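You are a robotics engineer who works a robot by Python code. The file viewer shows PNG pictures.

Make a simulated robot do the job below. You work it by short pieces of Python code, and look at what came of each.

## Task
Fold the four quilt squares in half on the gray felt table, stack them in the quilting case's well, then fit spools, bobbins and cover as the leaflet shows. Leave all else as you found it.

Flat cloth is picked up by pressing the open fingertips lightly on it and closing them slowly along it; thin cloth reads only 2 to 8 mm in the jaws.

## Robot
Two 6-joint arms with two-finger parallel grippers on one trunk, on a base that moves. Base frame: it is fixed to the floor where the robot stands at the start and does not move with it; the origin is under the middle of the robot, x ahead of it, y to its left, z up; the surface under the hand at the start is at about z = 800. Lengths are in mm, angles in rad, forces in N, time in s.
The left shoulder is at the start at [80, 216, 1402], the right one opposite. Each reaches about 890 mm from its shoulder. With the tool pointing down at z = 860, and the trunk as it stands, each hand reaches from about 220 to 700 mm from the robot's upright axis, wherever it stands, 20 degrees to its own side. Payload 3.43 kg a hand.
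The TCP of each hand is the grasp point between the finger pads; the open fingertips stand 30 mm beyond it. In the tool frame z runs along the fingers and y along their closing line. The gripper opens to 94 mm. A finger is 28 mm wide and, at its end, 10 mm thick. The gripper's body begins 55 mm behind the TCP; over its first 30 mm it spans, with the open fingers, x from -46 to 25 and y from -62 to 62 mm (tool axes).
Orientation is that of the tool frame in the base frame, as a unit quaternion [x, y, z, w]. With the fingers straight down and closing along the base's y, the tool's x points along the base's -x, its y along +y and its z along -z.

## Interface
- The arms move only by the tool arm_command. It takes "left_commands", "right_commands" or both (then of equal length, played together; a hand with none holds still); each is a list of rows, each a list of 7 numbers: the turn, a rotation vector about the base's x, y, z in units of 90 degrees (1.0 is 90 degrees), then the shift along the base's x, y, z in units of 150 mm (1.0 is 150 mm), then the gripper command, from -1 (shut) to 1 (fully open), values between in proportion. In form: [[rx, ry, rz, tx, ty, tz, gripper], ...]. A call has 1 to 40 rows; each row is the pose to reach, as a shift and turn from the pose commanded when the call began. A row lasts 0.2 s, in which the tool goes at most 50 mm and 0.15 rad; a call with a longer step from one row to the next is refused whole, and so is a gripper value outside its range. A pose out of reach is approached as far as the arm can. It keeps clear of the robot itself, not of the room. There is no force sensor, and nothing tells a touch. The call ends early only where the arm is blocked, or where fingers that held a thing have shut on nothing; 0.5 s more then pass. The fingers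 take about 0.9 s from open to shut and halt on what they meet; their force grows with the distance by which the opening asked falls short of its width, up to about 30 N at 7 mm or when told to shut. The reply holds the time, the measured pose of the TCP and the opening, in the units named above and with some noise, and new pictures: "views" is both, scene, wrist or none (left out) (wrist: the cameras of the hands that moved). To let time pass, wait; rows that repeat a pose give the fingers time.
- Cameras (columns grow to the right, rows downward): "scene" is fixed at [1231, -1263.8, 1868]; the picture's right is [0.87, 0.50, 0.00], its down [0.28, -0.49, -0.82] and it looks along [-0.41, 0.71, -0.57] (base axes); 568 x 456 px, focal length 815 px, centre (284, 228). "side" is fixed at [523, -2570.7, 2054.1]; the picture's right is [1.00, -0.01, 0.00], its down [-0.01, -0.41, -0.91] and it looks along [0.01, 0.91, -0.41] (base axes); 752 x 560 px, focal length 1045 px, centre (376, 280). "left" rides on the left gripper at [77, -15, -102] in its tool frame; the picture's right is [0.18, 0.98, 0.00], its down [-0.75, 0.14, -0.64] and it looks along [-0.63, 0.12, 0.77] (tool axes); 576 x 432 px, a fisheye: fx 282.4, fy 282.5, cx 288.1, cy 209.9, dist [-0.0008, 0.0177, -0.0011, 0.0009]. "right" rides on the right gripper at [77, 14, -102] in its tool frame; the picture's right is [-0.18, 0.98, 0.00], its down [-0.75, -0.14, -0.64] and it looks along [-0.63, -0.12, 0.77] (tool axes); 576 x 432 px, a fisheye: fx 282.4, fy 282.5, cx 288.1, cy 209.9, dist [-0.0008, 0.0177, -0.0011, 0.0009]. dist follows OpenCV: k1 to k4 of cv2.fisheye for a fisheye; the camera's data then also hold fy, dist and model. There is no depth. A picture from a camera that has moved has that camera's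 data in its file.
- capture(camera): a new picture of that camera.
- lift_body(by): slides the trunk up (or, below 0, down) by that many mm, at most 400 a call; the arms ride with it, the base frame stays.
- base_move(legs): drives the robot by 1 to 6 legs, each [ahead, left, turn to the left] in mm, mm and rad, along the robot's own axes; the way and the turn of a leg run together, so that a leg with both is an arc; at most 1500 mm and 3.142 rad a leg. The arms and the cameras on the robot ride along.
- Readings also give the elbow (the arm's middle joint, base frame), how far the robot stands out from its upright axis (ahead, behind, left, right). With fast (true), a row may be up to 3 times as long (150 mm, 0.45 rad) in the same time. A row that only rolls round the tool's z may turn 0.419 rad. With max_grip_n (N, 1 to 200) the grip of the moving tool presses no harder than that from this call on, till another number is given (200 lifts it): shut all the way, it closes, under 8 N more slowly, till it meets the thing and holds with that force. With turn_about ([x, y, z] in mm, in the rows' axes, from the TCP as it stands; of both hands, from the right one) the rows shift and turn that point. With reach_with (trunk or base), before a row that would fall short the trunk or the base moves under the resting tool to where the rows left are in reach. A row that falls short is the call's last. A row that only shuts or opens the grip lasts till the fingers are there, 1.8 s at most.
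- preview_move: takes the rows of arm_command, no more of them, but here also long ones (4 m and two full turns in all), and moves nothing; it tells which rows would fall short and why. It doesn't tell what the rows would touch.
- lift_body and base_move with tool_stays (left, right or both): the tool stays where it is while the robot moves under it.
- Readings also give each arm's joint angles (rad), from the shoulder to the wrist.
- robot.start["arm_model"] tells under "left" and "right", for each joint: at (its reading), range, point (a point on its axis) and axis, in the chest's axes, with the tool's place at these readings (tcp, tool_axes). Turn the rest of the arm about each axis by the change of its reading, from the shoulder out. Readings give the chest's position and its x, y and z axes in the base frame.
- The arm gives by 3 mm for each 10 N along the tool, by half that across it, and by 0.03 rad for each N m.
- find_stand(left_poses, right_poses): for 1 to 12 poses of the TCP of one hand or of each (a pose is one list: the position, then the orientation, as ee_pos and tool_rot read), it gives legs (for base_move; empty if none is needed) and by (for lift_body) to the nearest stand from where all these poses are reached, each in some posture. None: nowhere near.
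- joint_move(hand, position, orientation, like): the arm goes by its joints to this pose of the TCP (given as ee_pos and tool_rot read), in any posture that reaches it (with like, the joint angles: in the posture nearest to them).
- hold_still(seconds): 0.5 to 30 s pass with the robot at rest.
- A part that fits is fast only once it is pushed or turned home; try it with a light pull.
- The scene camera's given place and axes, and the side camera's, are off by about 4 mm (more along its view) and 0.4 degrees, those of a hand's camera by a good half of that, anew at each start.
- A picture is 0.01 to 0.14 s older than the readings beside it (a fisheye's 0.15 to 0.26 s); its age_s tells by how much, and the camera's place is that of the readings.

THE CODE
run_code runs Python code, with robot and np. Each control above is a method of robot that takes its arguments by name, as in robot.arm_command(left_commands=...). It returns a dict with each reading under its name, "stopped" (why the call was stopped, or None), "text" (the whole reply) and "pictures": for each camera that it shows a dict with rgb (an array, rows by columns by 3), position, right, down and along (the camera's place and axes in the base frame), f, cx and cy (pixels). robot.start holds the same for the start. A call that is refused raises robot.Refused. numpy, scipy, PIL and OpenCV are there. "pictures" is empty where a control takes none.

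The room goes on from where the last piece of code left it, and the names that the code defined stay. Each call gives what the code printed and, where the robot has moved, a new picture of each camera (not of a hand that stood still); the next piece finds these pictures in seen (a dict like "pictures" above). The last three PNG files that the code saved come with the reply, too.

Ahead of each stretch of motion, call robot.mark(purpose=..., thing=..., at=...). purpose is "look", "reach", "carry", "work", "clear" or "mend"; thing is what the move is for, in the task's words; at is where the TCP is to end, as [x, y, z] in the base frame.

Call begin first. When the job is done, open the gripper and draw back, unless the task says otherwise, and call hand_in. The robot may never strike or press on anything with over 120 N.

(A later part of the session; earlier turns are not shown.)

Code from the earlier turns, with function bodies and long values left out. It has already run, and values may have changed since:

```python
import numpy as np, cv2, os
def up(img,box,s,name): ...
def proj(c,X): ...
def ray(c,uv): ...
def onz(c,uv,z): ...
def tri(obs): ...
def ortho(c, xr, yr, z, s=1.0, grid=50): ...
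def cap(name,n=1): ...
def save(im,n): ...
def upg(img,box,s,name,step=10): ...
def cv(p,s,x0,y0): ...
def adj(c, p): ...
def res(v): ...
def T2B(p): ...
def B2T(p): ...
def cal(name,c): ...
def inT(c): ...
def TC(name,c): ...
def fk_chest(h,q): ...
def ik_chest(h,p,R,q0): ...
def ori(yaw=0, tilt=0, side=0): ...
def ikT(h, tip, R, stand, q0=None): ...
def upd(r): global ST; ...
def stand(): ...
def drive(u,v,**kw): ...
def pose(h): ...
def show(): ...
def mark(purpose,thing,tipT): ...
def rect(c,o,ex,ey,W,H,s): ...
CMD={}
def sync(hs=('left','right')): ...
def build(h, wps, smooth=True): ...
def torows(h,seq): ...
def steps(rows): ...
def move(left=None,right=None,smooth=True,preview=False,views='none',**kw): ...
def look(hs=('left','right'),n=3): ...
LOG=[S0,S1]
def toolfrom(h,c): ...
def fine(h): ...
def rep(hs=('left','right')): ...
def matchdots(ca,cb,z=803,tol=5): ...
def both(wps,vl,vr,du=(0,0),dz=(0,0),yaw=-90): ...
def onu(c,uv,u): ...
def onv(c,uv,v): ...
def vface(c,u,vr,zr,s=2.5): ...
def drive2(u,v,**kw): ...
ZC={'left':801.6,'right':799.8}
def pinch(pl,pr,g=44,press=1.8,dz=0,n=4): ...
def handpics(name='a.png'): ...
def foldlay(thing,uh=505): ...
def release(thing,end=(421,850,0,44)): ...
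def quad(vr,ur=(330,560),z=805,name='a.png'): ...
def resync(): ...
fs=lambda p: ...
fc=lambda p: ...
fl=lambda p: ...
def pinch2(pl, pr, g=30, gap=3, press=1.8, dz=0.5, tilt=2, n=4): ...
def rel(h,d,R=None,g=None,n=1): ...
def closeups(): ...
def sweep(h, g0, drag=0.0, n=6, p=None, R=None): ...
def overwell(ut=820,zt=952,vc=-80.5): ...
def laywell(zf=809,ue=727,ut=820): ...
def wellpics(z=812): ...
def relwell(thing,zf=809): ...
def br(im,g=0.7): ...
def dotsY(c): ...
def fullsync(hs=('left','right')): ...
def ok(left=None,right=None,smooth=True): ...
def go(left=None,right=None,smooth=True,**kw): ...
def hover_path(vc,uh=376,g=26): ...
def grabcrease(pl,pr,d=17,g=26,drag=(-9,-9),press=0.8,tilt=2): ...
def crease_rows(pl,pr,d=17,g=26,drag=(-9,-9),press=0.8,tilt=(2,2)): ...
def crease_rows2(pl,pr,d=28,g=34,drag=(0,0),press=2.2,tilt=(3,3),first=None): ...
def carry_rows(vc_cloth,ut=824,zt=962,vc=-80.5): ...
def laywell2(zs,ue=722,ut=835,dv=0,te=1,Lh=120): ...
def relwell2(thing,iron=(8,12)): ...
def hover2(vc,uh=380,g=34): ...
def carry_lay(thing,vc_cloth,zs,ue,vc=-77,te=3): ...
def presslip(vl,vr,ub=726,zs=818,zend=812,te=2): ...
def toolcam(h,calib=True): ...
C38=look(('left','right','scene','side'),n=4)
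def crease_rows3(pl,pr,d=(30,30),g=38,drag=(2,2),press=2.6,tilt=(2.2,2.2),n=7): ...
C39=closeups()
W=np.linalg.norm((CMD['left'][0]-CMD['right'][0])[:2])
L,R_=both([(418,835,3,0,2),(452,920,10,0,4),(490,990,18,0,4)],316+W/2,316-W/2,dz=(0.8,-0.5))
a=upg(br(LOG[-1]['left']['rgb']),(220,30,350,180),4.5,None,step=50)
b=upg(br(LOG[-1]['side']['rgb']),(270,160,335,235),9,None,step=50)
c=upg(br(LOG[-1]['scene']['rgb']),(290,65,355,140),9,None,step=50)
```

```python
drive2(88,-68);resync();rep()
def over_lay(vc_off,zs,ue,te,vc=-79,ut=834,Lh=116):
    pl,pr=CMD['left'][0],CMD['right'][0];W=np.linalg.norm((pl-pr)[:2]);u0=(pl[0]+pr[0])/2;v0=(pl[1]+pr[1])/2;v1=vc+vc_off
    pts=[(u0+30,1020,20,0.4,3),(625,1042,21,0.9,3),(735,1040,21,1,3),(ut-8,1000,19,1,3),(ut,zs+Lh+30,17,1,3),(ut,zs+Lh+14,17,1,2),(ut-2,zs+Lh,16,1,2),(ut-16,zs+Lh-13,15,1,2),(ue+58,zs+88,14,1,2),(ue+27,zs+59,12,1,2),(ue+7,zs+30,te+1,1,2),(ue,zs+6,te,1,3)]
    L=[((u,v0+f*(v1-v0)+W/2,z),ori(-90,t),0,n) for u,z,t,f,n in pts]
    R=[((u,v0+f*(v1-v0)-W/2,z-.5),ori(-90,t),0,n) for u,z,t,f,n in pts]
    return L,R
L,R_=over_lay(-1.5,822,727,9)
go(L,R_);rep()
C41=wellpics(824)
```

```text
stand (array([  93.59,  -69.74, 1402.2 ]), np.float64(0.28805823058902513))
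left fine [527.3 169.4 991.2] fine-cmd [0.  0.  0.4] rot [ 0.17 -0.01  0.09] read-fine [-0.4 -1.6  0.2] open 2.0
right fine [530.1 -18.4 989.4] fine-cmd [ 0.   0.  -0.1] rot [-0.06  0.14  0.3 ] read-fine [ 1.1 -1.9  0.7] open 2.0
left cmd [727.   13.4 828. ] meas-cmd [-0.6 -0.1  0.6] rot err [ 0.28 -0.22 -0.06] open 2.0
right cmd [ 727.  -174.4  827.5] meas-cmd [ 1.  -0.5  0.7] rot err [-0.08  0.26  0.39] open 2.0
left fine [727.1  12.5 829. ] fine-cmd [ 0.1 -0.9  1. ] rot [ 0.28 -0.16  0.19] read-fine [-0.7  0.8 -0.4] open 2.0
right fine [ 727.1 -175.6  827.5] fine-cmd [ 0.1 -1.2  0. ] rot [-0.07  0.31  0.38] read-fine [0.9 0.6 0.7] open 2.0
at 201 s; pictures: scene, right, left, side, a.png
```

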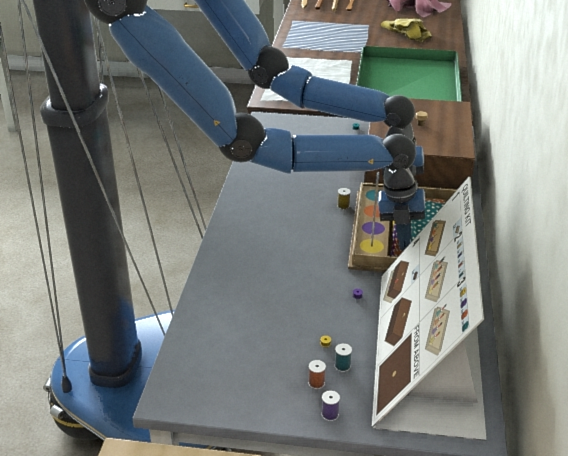

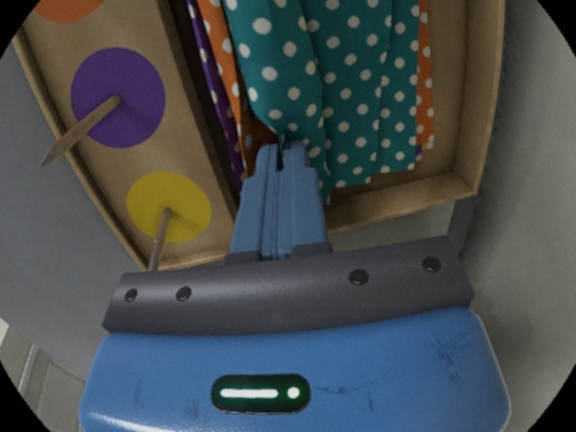

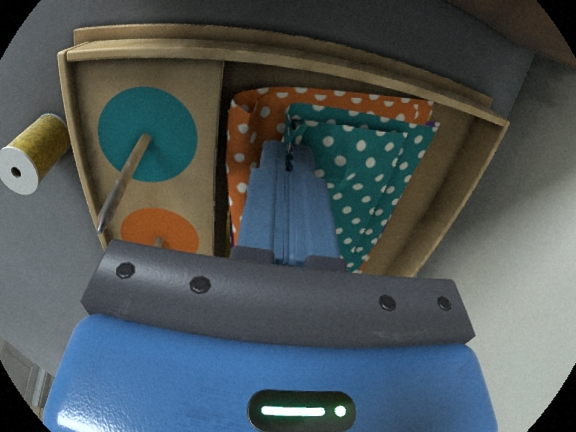

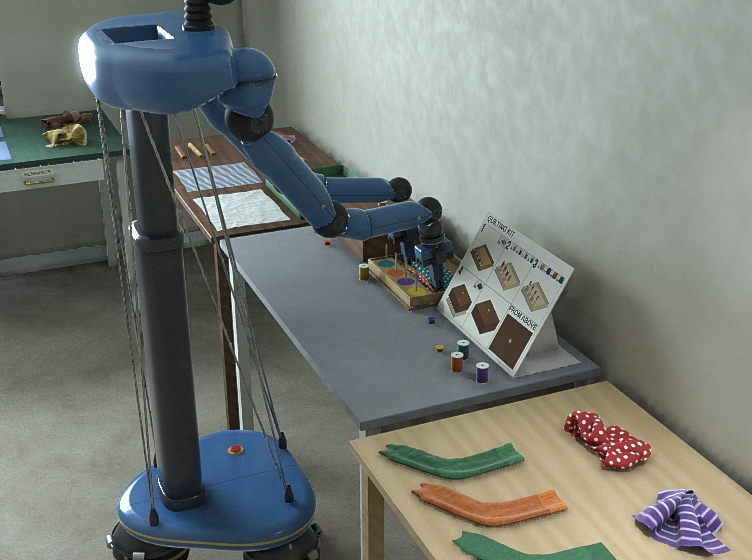

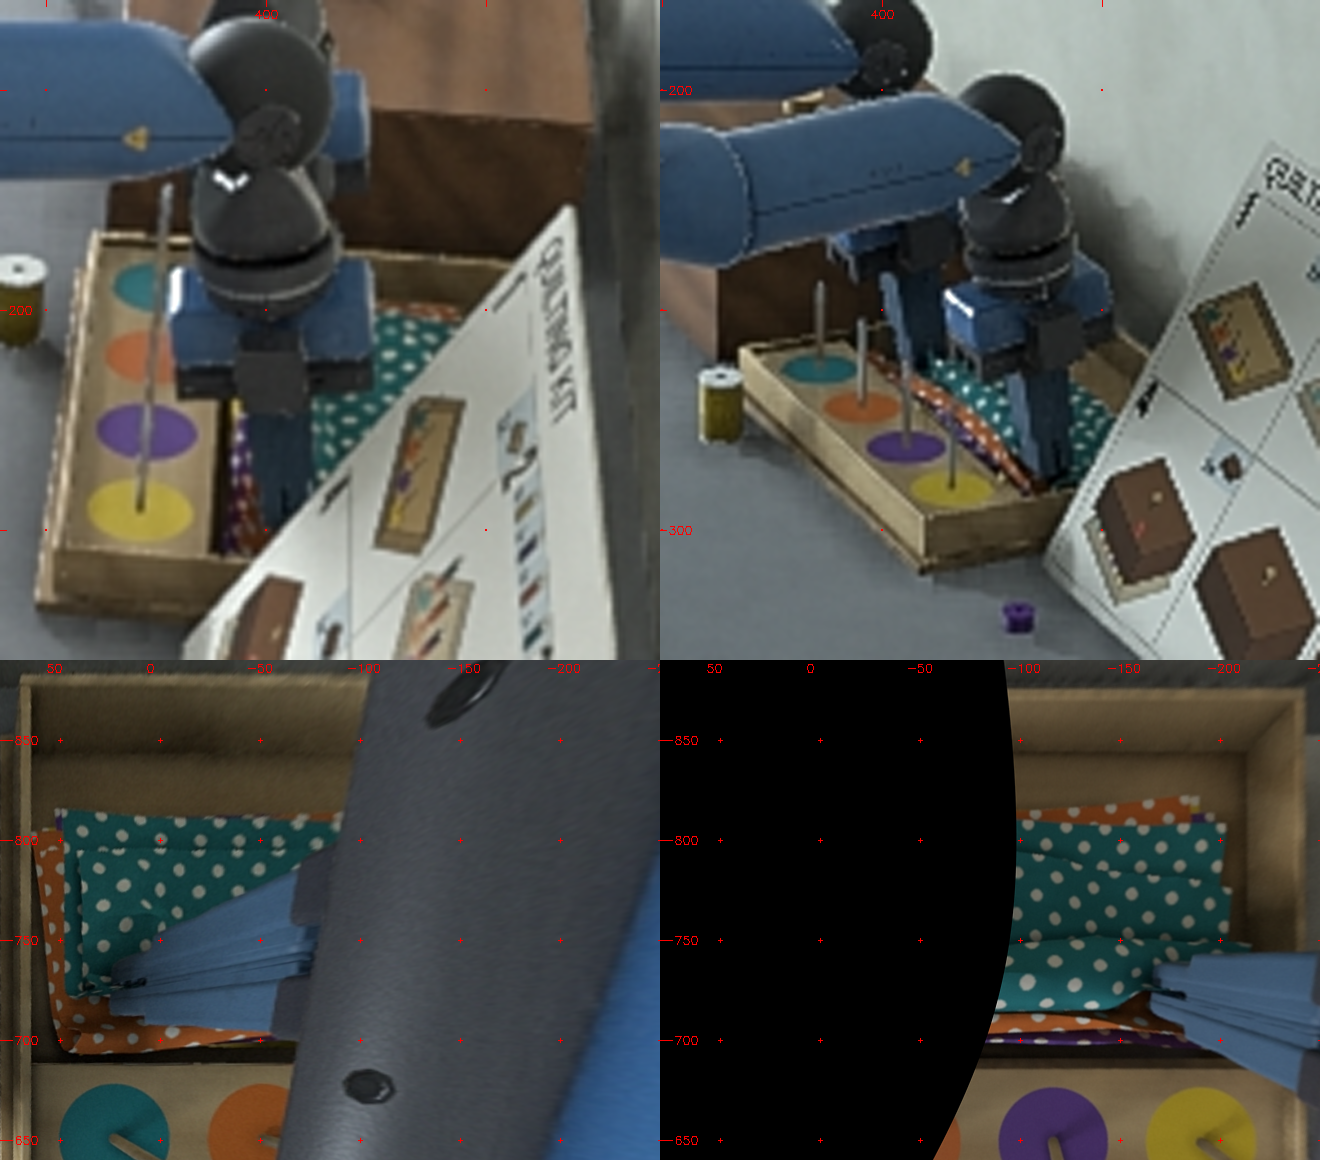

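```python
mark('mend','folded teal quilt square',(720,15,829))
vl,vr=CMD['left'][0][1]+3,CMD['right'][0][1]+3
L,R_=both([(732,880,10,0,3),(765,950,15,0,3),(820,968,19,0,3),(849,962,20,0,3),(850,960,20,0,2)],vl,vr,dz=(0,-0.5))
go(L,R_);rep()
C42=look(('left','right','scene','side'))
a=upg(LOG[-1]['side']['rgb'],(380,180,500,310),4.5,None,step=50);b=upg(br(LOG[-1]['left']['rgb']),(210,30,330,160),4.5,None,step=50);c=upg(br(LOG[-1]['right']['rgb']),(200,40,320,170),4.5,None,step=50)
save(np.hstack([a,b,c]),'a.png')
```

```text
left cmd [850.   16.4 960. ] meas-cmd [-0.4 -0.4 -0.2] rot err [0.4  0.25 0.01] open 2.0
right cmd [ 850.  -171.4  959.5] meas-cmd [ 1.1 -0.6  0.4] rot err [0.11 0.13 0.54] open 2.0
left fine [850.5  15.2 959.9] fine-cmd [ 0.5 -1.2 -0.1] rot [0.32 0.2  0.17] read-fine [-0.9  0.8 -0.1] open 2.0
right fine [ 850.3 -172.7  959.1] fine-cmd [ 0.3 -1.3 -0.4] rot [0.08 0.12 0.47] read-fine [0.8 0.7 0.8] open 2.0
at 205 s; pictures: scene, right, left, side, a.png
```

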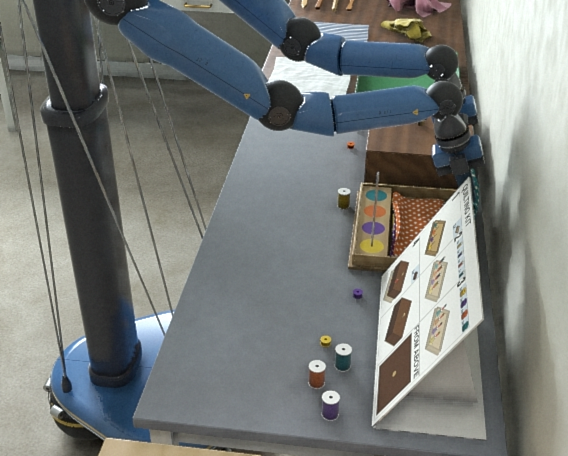

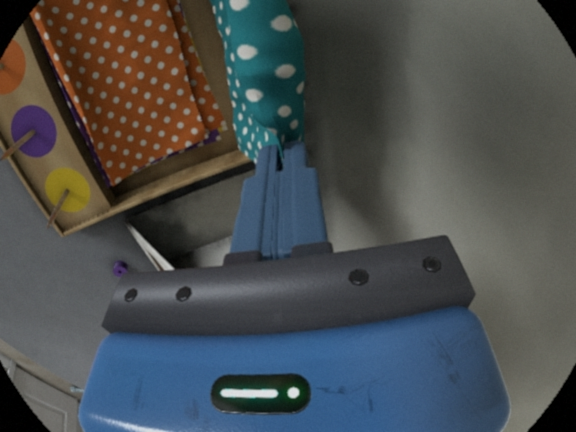

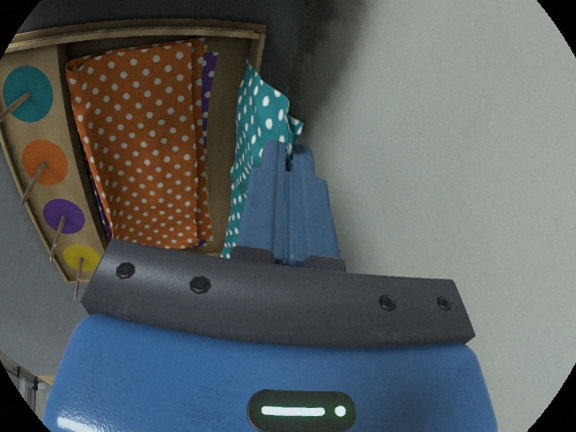

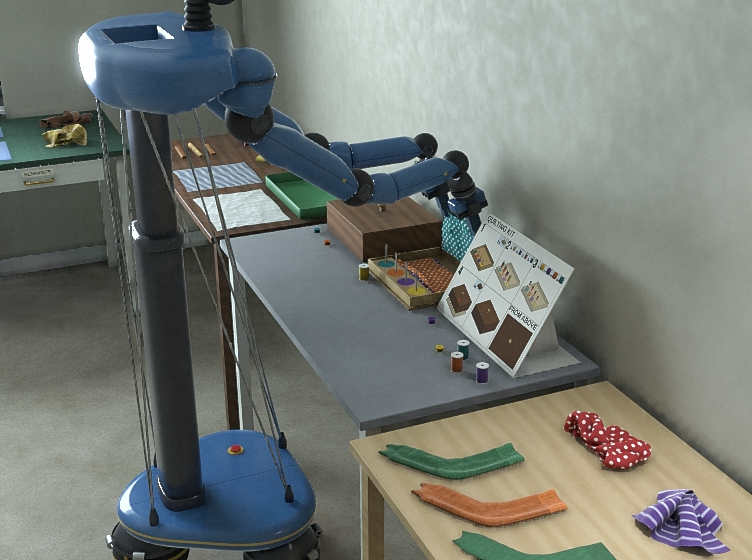

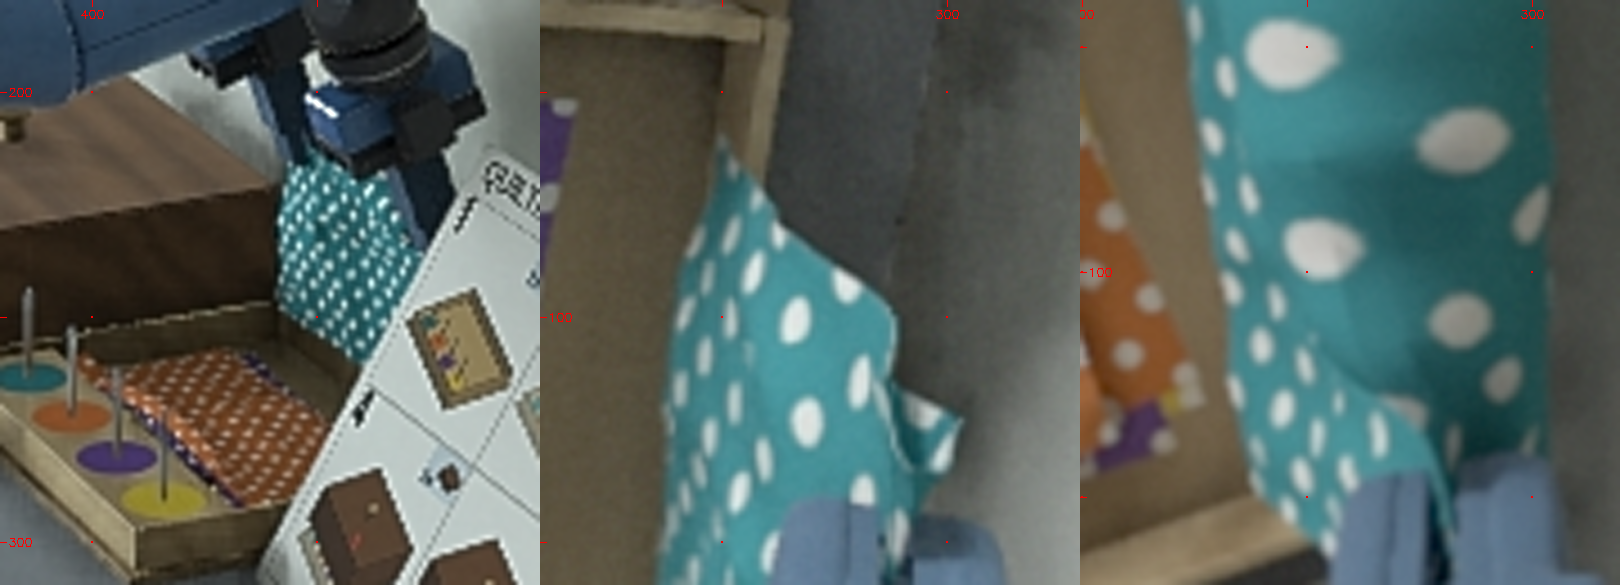

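```python
print(tri([(C42['side'],cv((279,300),4.5,380,180)),(C42['left'],cv((720-540,133),4.5,210,30))]))
for z in (845,852):
  print(z,[onz(C42['right'],cv(p,4.5,200,40),z).round() for p in[(1187-1080,10),(1225-1080,280),(1255-1080,490),(1325-1080,560)]],[onz(C42['left'],np.array(p,float),z).round() for p in[(235,130),(231,200),(224,250)]])
save(vface(C42['side'],845,(-120,90),(810,990),3),'a.png')
upg(br(LOG[-1]['scene']['rgb']),(440,140,500,230),9,'b.png',step=50)
```

```text
(array([850.05,  50.29, 845.  ]), [array([ 0.5, -0.1]), array([-1.4, -0.7])])
845 [array([ 847., -109.,  845.]), array([ 841., -163.,  845.]), array([ 835., -209.,  845.]), array([ 845., -230.,  845.])] [array([846., -17., 845.]), array([848., -99., 845.]), array([ 843., -179.,  845.])]
852 [array([ 846., -109.,  852.]), array([ 840., -161.,  852.]), array([ 834., -206.,  852.]), array([ 844., -226.,  852.])] [array([845., -13., 852.]), array([847., -93., 852.]), array([ 842., -171.,  852.])]
at 205 s; pictures: a.png, b.png
```

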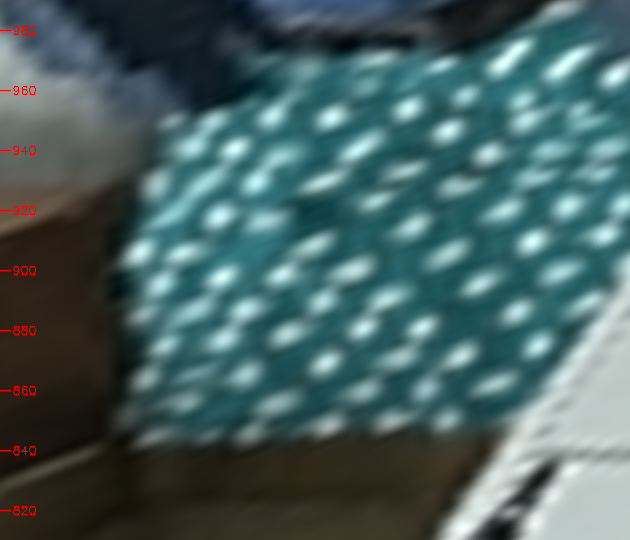

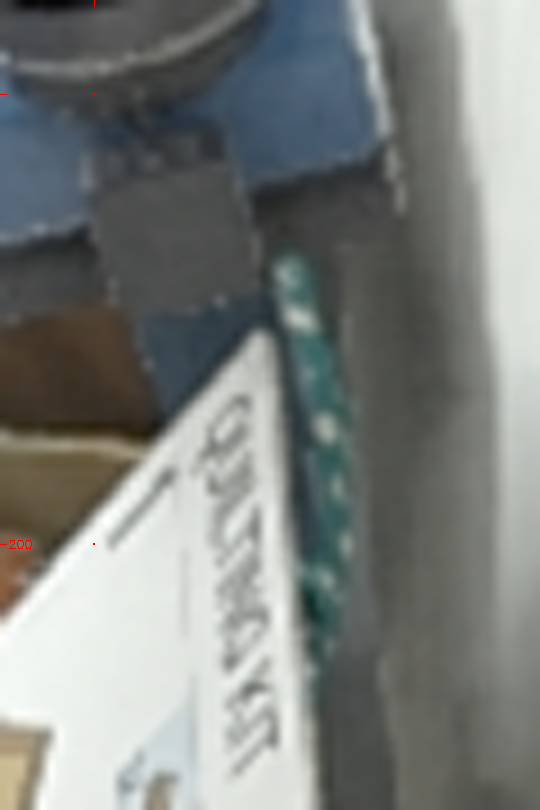

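```python
mark('carry','folded teal quilt square',(718,16,830))
L,R_=both([(843,948,19,0,2),(842,930,18,0,2),(832,920,17,0,2),(798,913,15,0,2),(758,889,13,0,3),(730,857,10,0,2),(717,831,8,0,3)],vl,vr,dz=(0,-0.5))
go(L,R_);rep()
C43=wellpics(824)
a=upg(br(LOG[-1]['left']['rgb']),(220,70,460,270),3,None,step=50);b=upg(br(LOG[-1]['right']['rgb']),(200,20,440,220),3,None,step=50)
save(np.hstack([a,b]),'b.png')
```

```text
left cmd [717.   16.4 831. ] meas-cmd [-0.3 -0.2  0.7] rot err [ 0.31 -0.24 -0.16] open 2.0
right cmd [ 717.  -171.4  830.5] meas-cmd [ 1.4 -1.1  1.4] rot err [ 0.04 -0.11  0.5 ] open 2.0
left fine [717.5  15.5 831.9] fine-cmd [ 0.5 -1.   0.9] rot [ 0.23 -0.17  0.02] read-fine [-0.8  0.8 -0.1] open 2.0
right fine [ 717.6 -173.2  831.2] fine-cmd [ 0.6 -1.8  0.7] rot [ 0.03 -0.1   0.48] read-fine [0.8 0.7 0.7] open 2.0
at 209 s; pictures: scene, right, left, side, a.png, b.png
```

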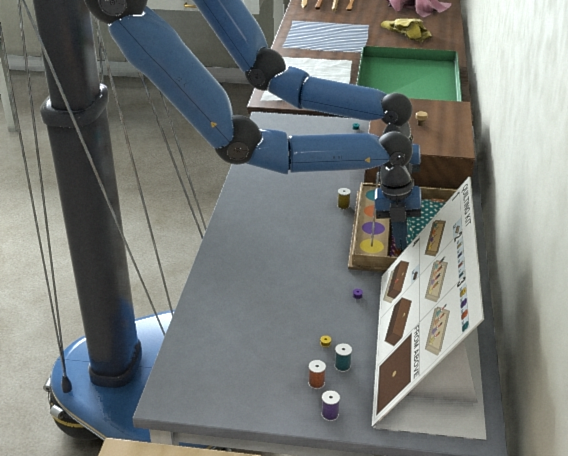

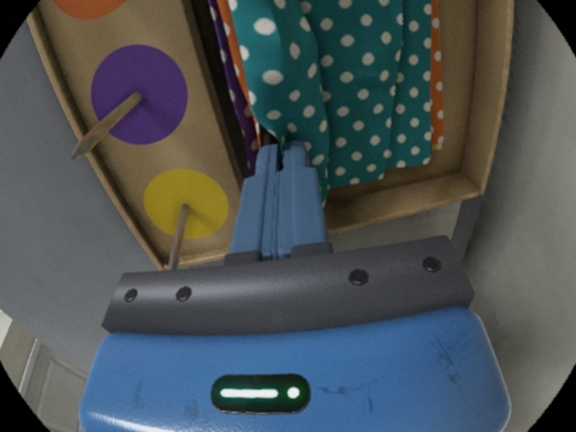

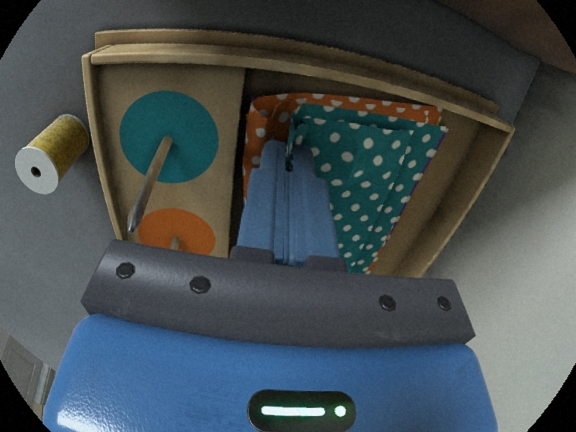

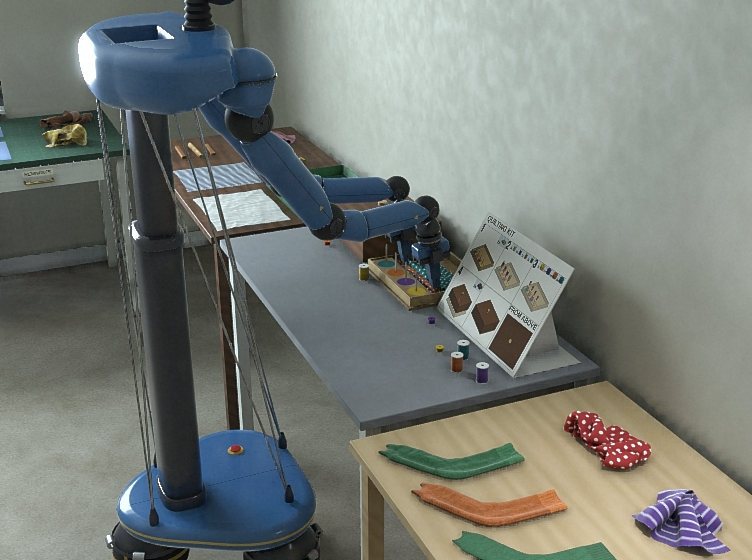

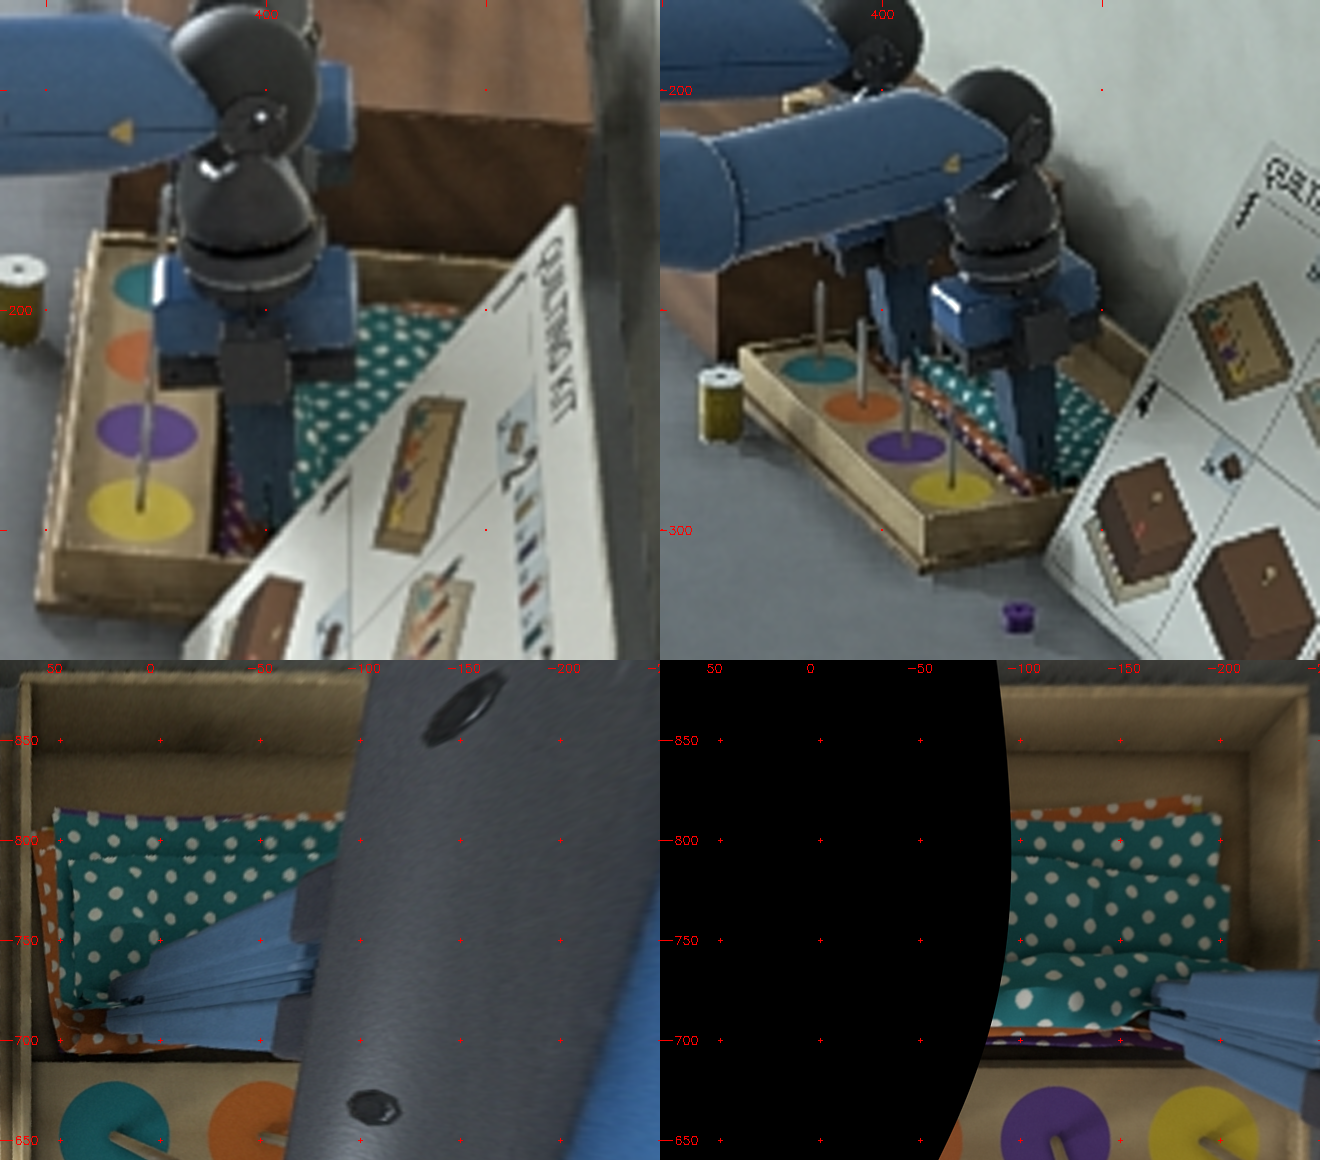

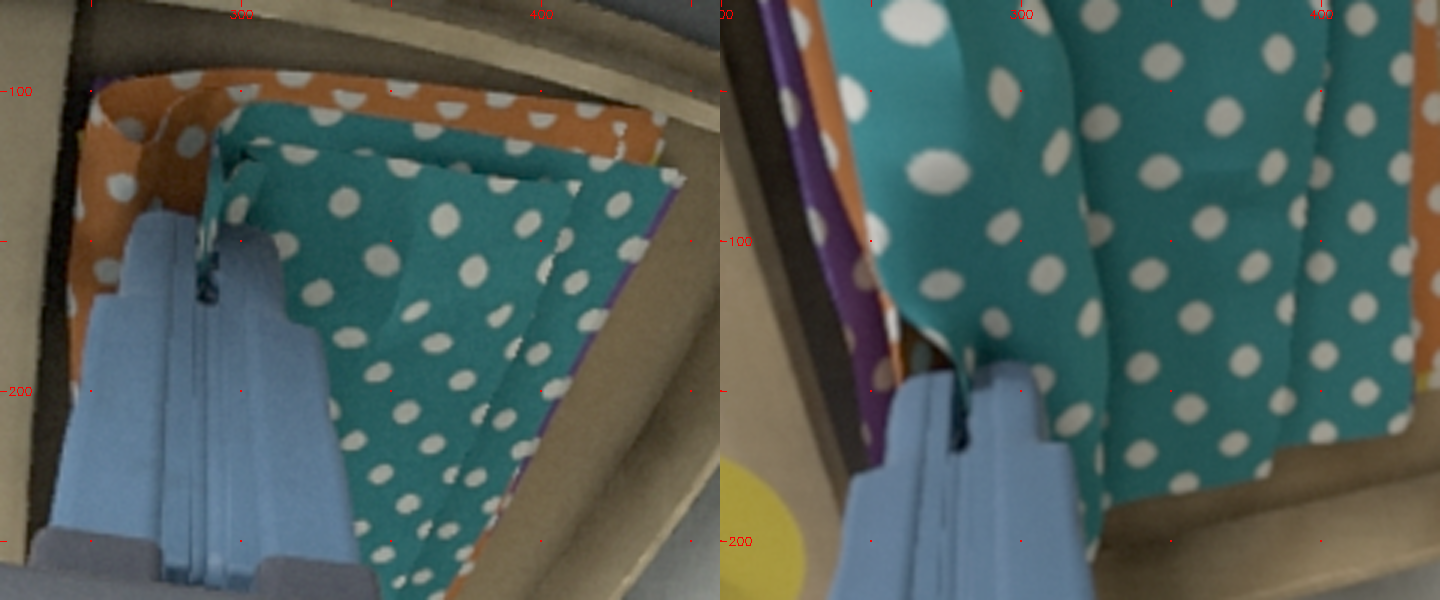

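```python
mark('clear','folded teal quilt square',(712,16,905))
L,R_=both([(717,831.5,8,14,1),(715,832,7,16,2),(710,834,5,16,2),(710,850,5,20,2),(716,905,8,50,3)],vl,vr,dz=(0,-0.5))
go(L,R_);rep()
C44=wellpics(824)
a=upg(br(LOG[-1]['left']['rgb']),(220,40,420,270),3.6,None,step=50);b=upg(br(LOG[-1]['right']['rgb']),(220,0,420,230),3.6,None,step=50)
save(np.hstack([a,b]),'b.png')
```

```text
left cmd [716.   16.4 905. ] meas-cmd [-1.   0.3  0.3] rot err [ 0.47  0.15 -0.24] open 50.0
right cmd [ 716.  -171.4  904.5] meas-cmd [ 0.7 -1.3  1.4] rot err [-0.12  0.34  0.55] open 50.2
left fine [715.8  15.8 905.4] fine-cmd [-0.2 -0.6  0.4] rot [ 0.46  0.22 -0.03] read-fine [-0.8  0.9 -0.2] open 50.0
right fine [ 715.9 -173.4  905. ] fine-cmd [-0.1 -1.9  0.5] rot [-0.09  0.36  0.48] read-fine [0.8 0.6 0.9] open 50.2
at 212 s; pictures: scene, right, left, side, a.png, b.png
```

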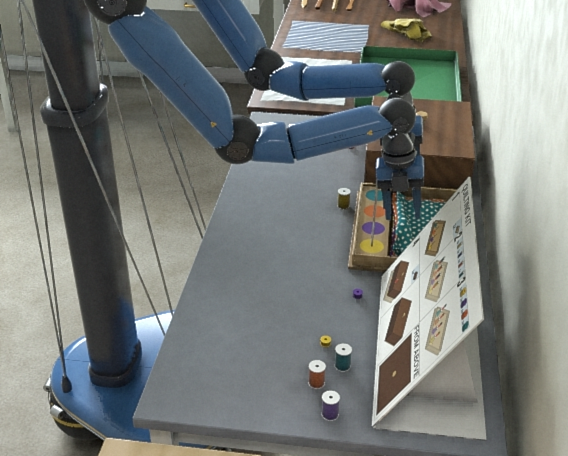

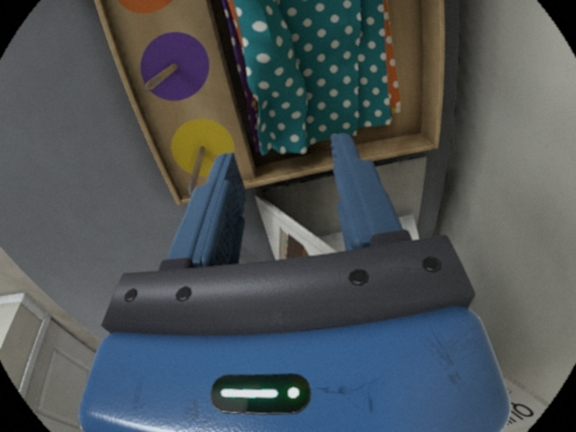

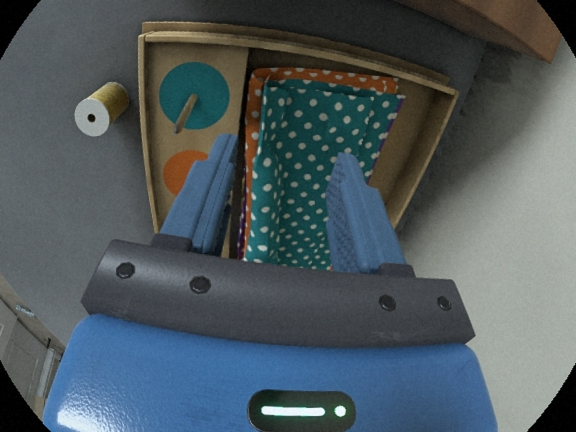

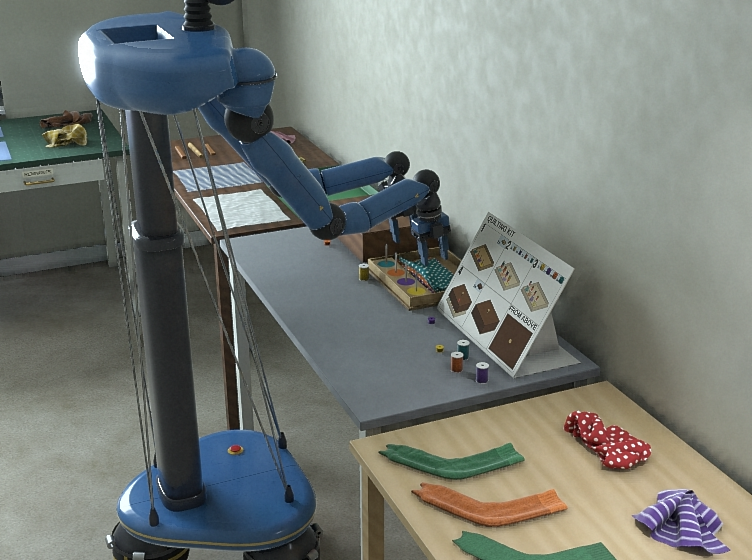

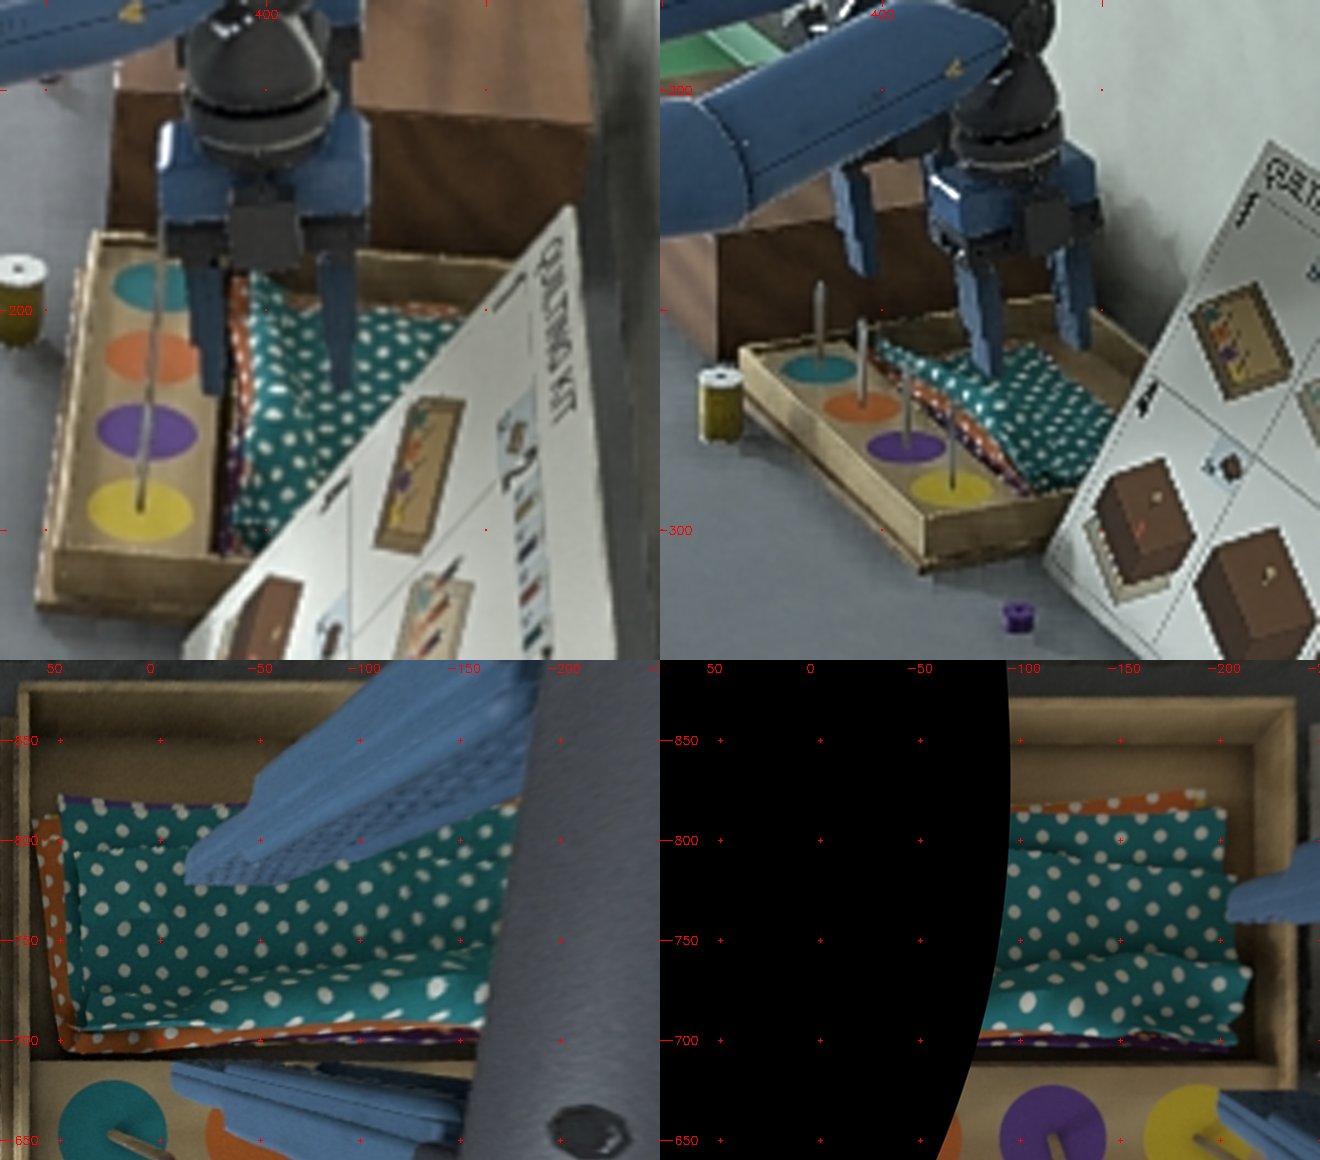

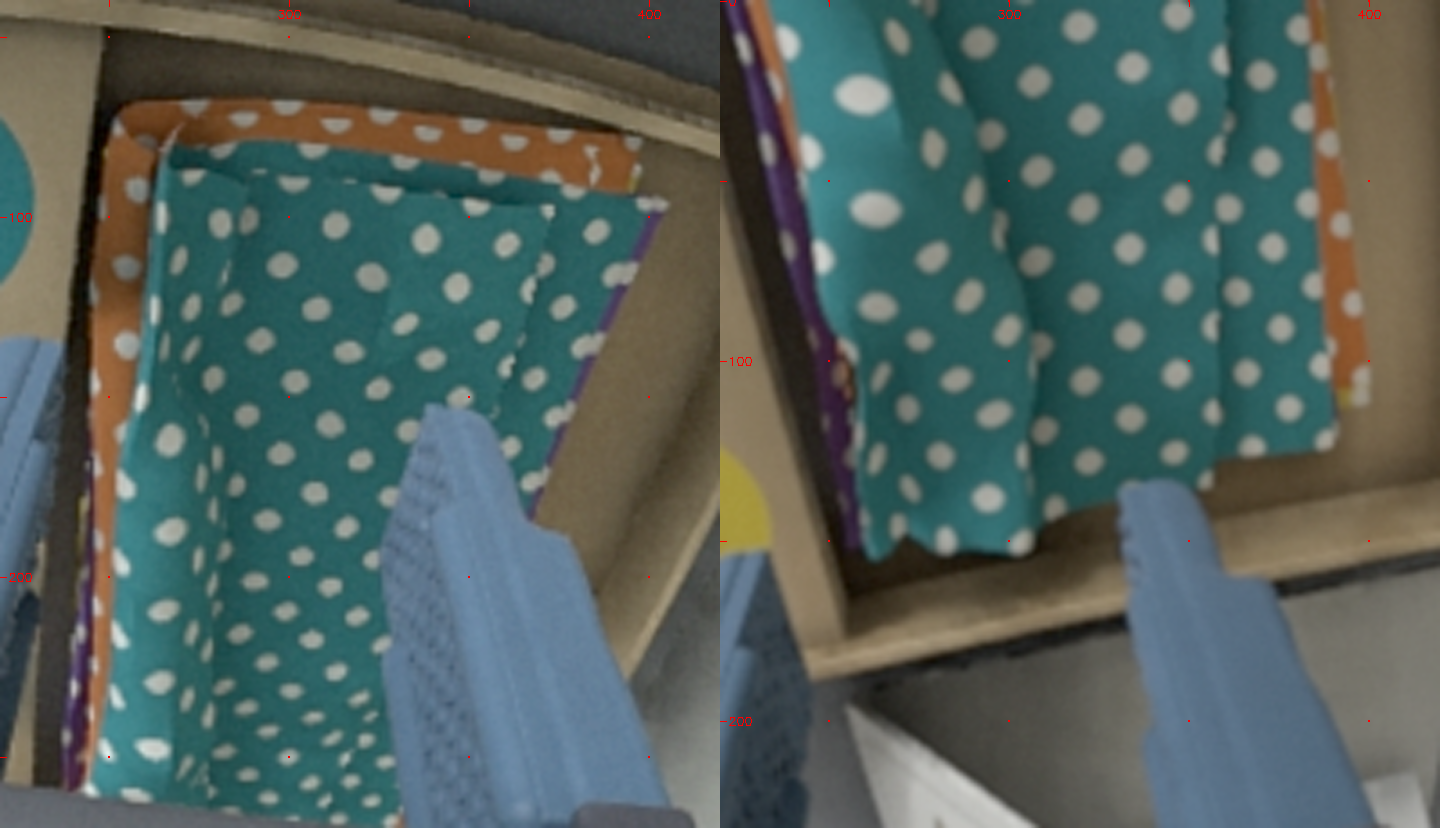

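```python
rep()
```

```text
left fine [715.8  15.8 905.4] fine-cmd [-0.2 -0.6  0.4] rot [ 0.46  0.22 -0.03] read-fine [-0.8  0.9 -0.2] open 50.0
right fine [ 715.9 -173.4  905. ] fine-cmd [-0.1 -1.9  0.5] rot [-0.09  0.36  0.48] read-fine [0.8 0.6 0.9] open 50.2
at 212 s; pictures: none, as the robot has not moved
```

```python
C=wellpics(818)
save(np.hstack([LOG[-1]['left']['rgb'],LOG[-1]['right']['rgb']]),'b.png')
a=upg(LOG[-1]['left']['rgb'],(180,40,520,230),4,None,step=50);b=upg(LOG[-1]['right']['rgb'],(180,40,520,230),4,None,step=50)
save(np.vstack([a,b]),'c.png')
```

```text
at 212 s; pictures: a.png, b.png, c.png
```

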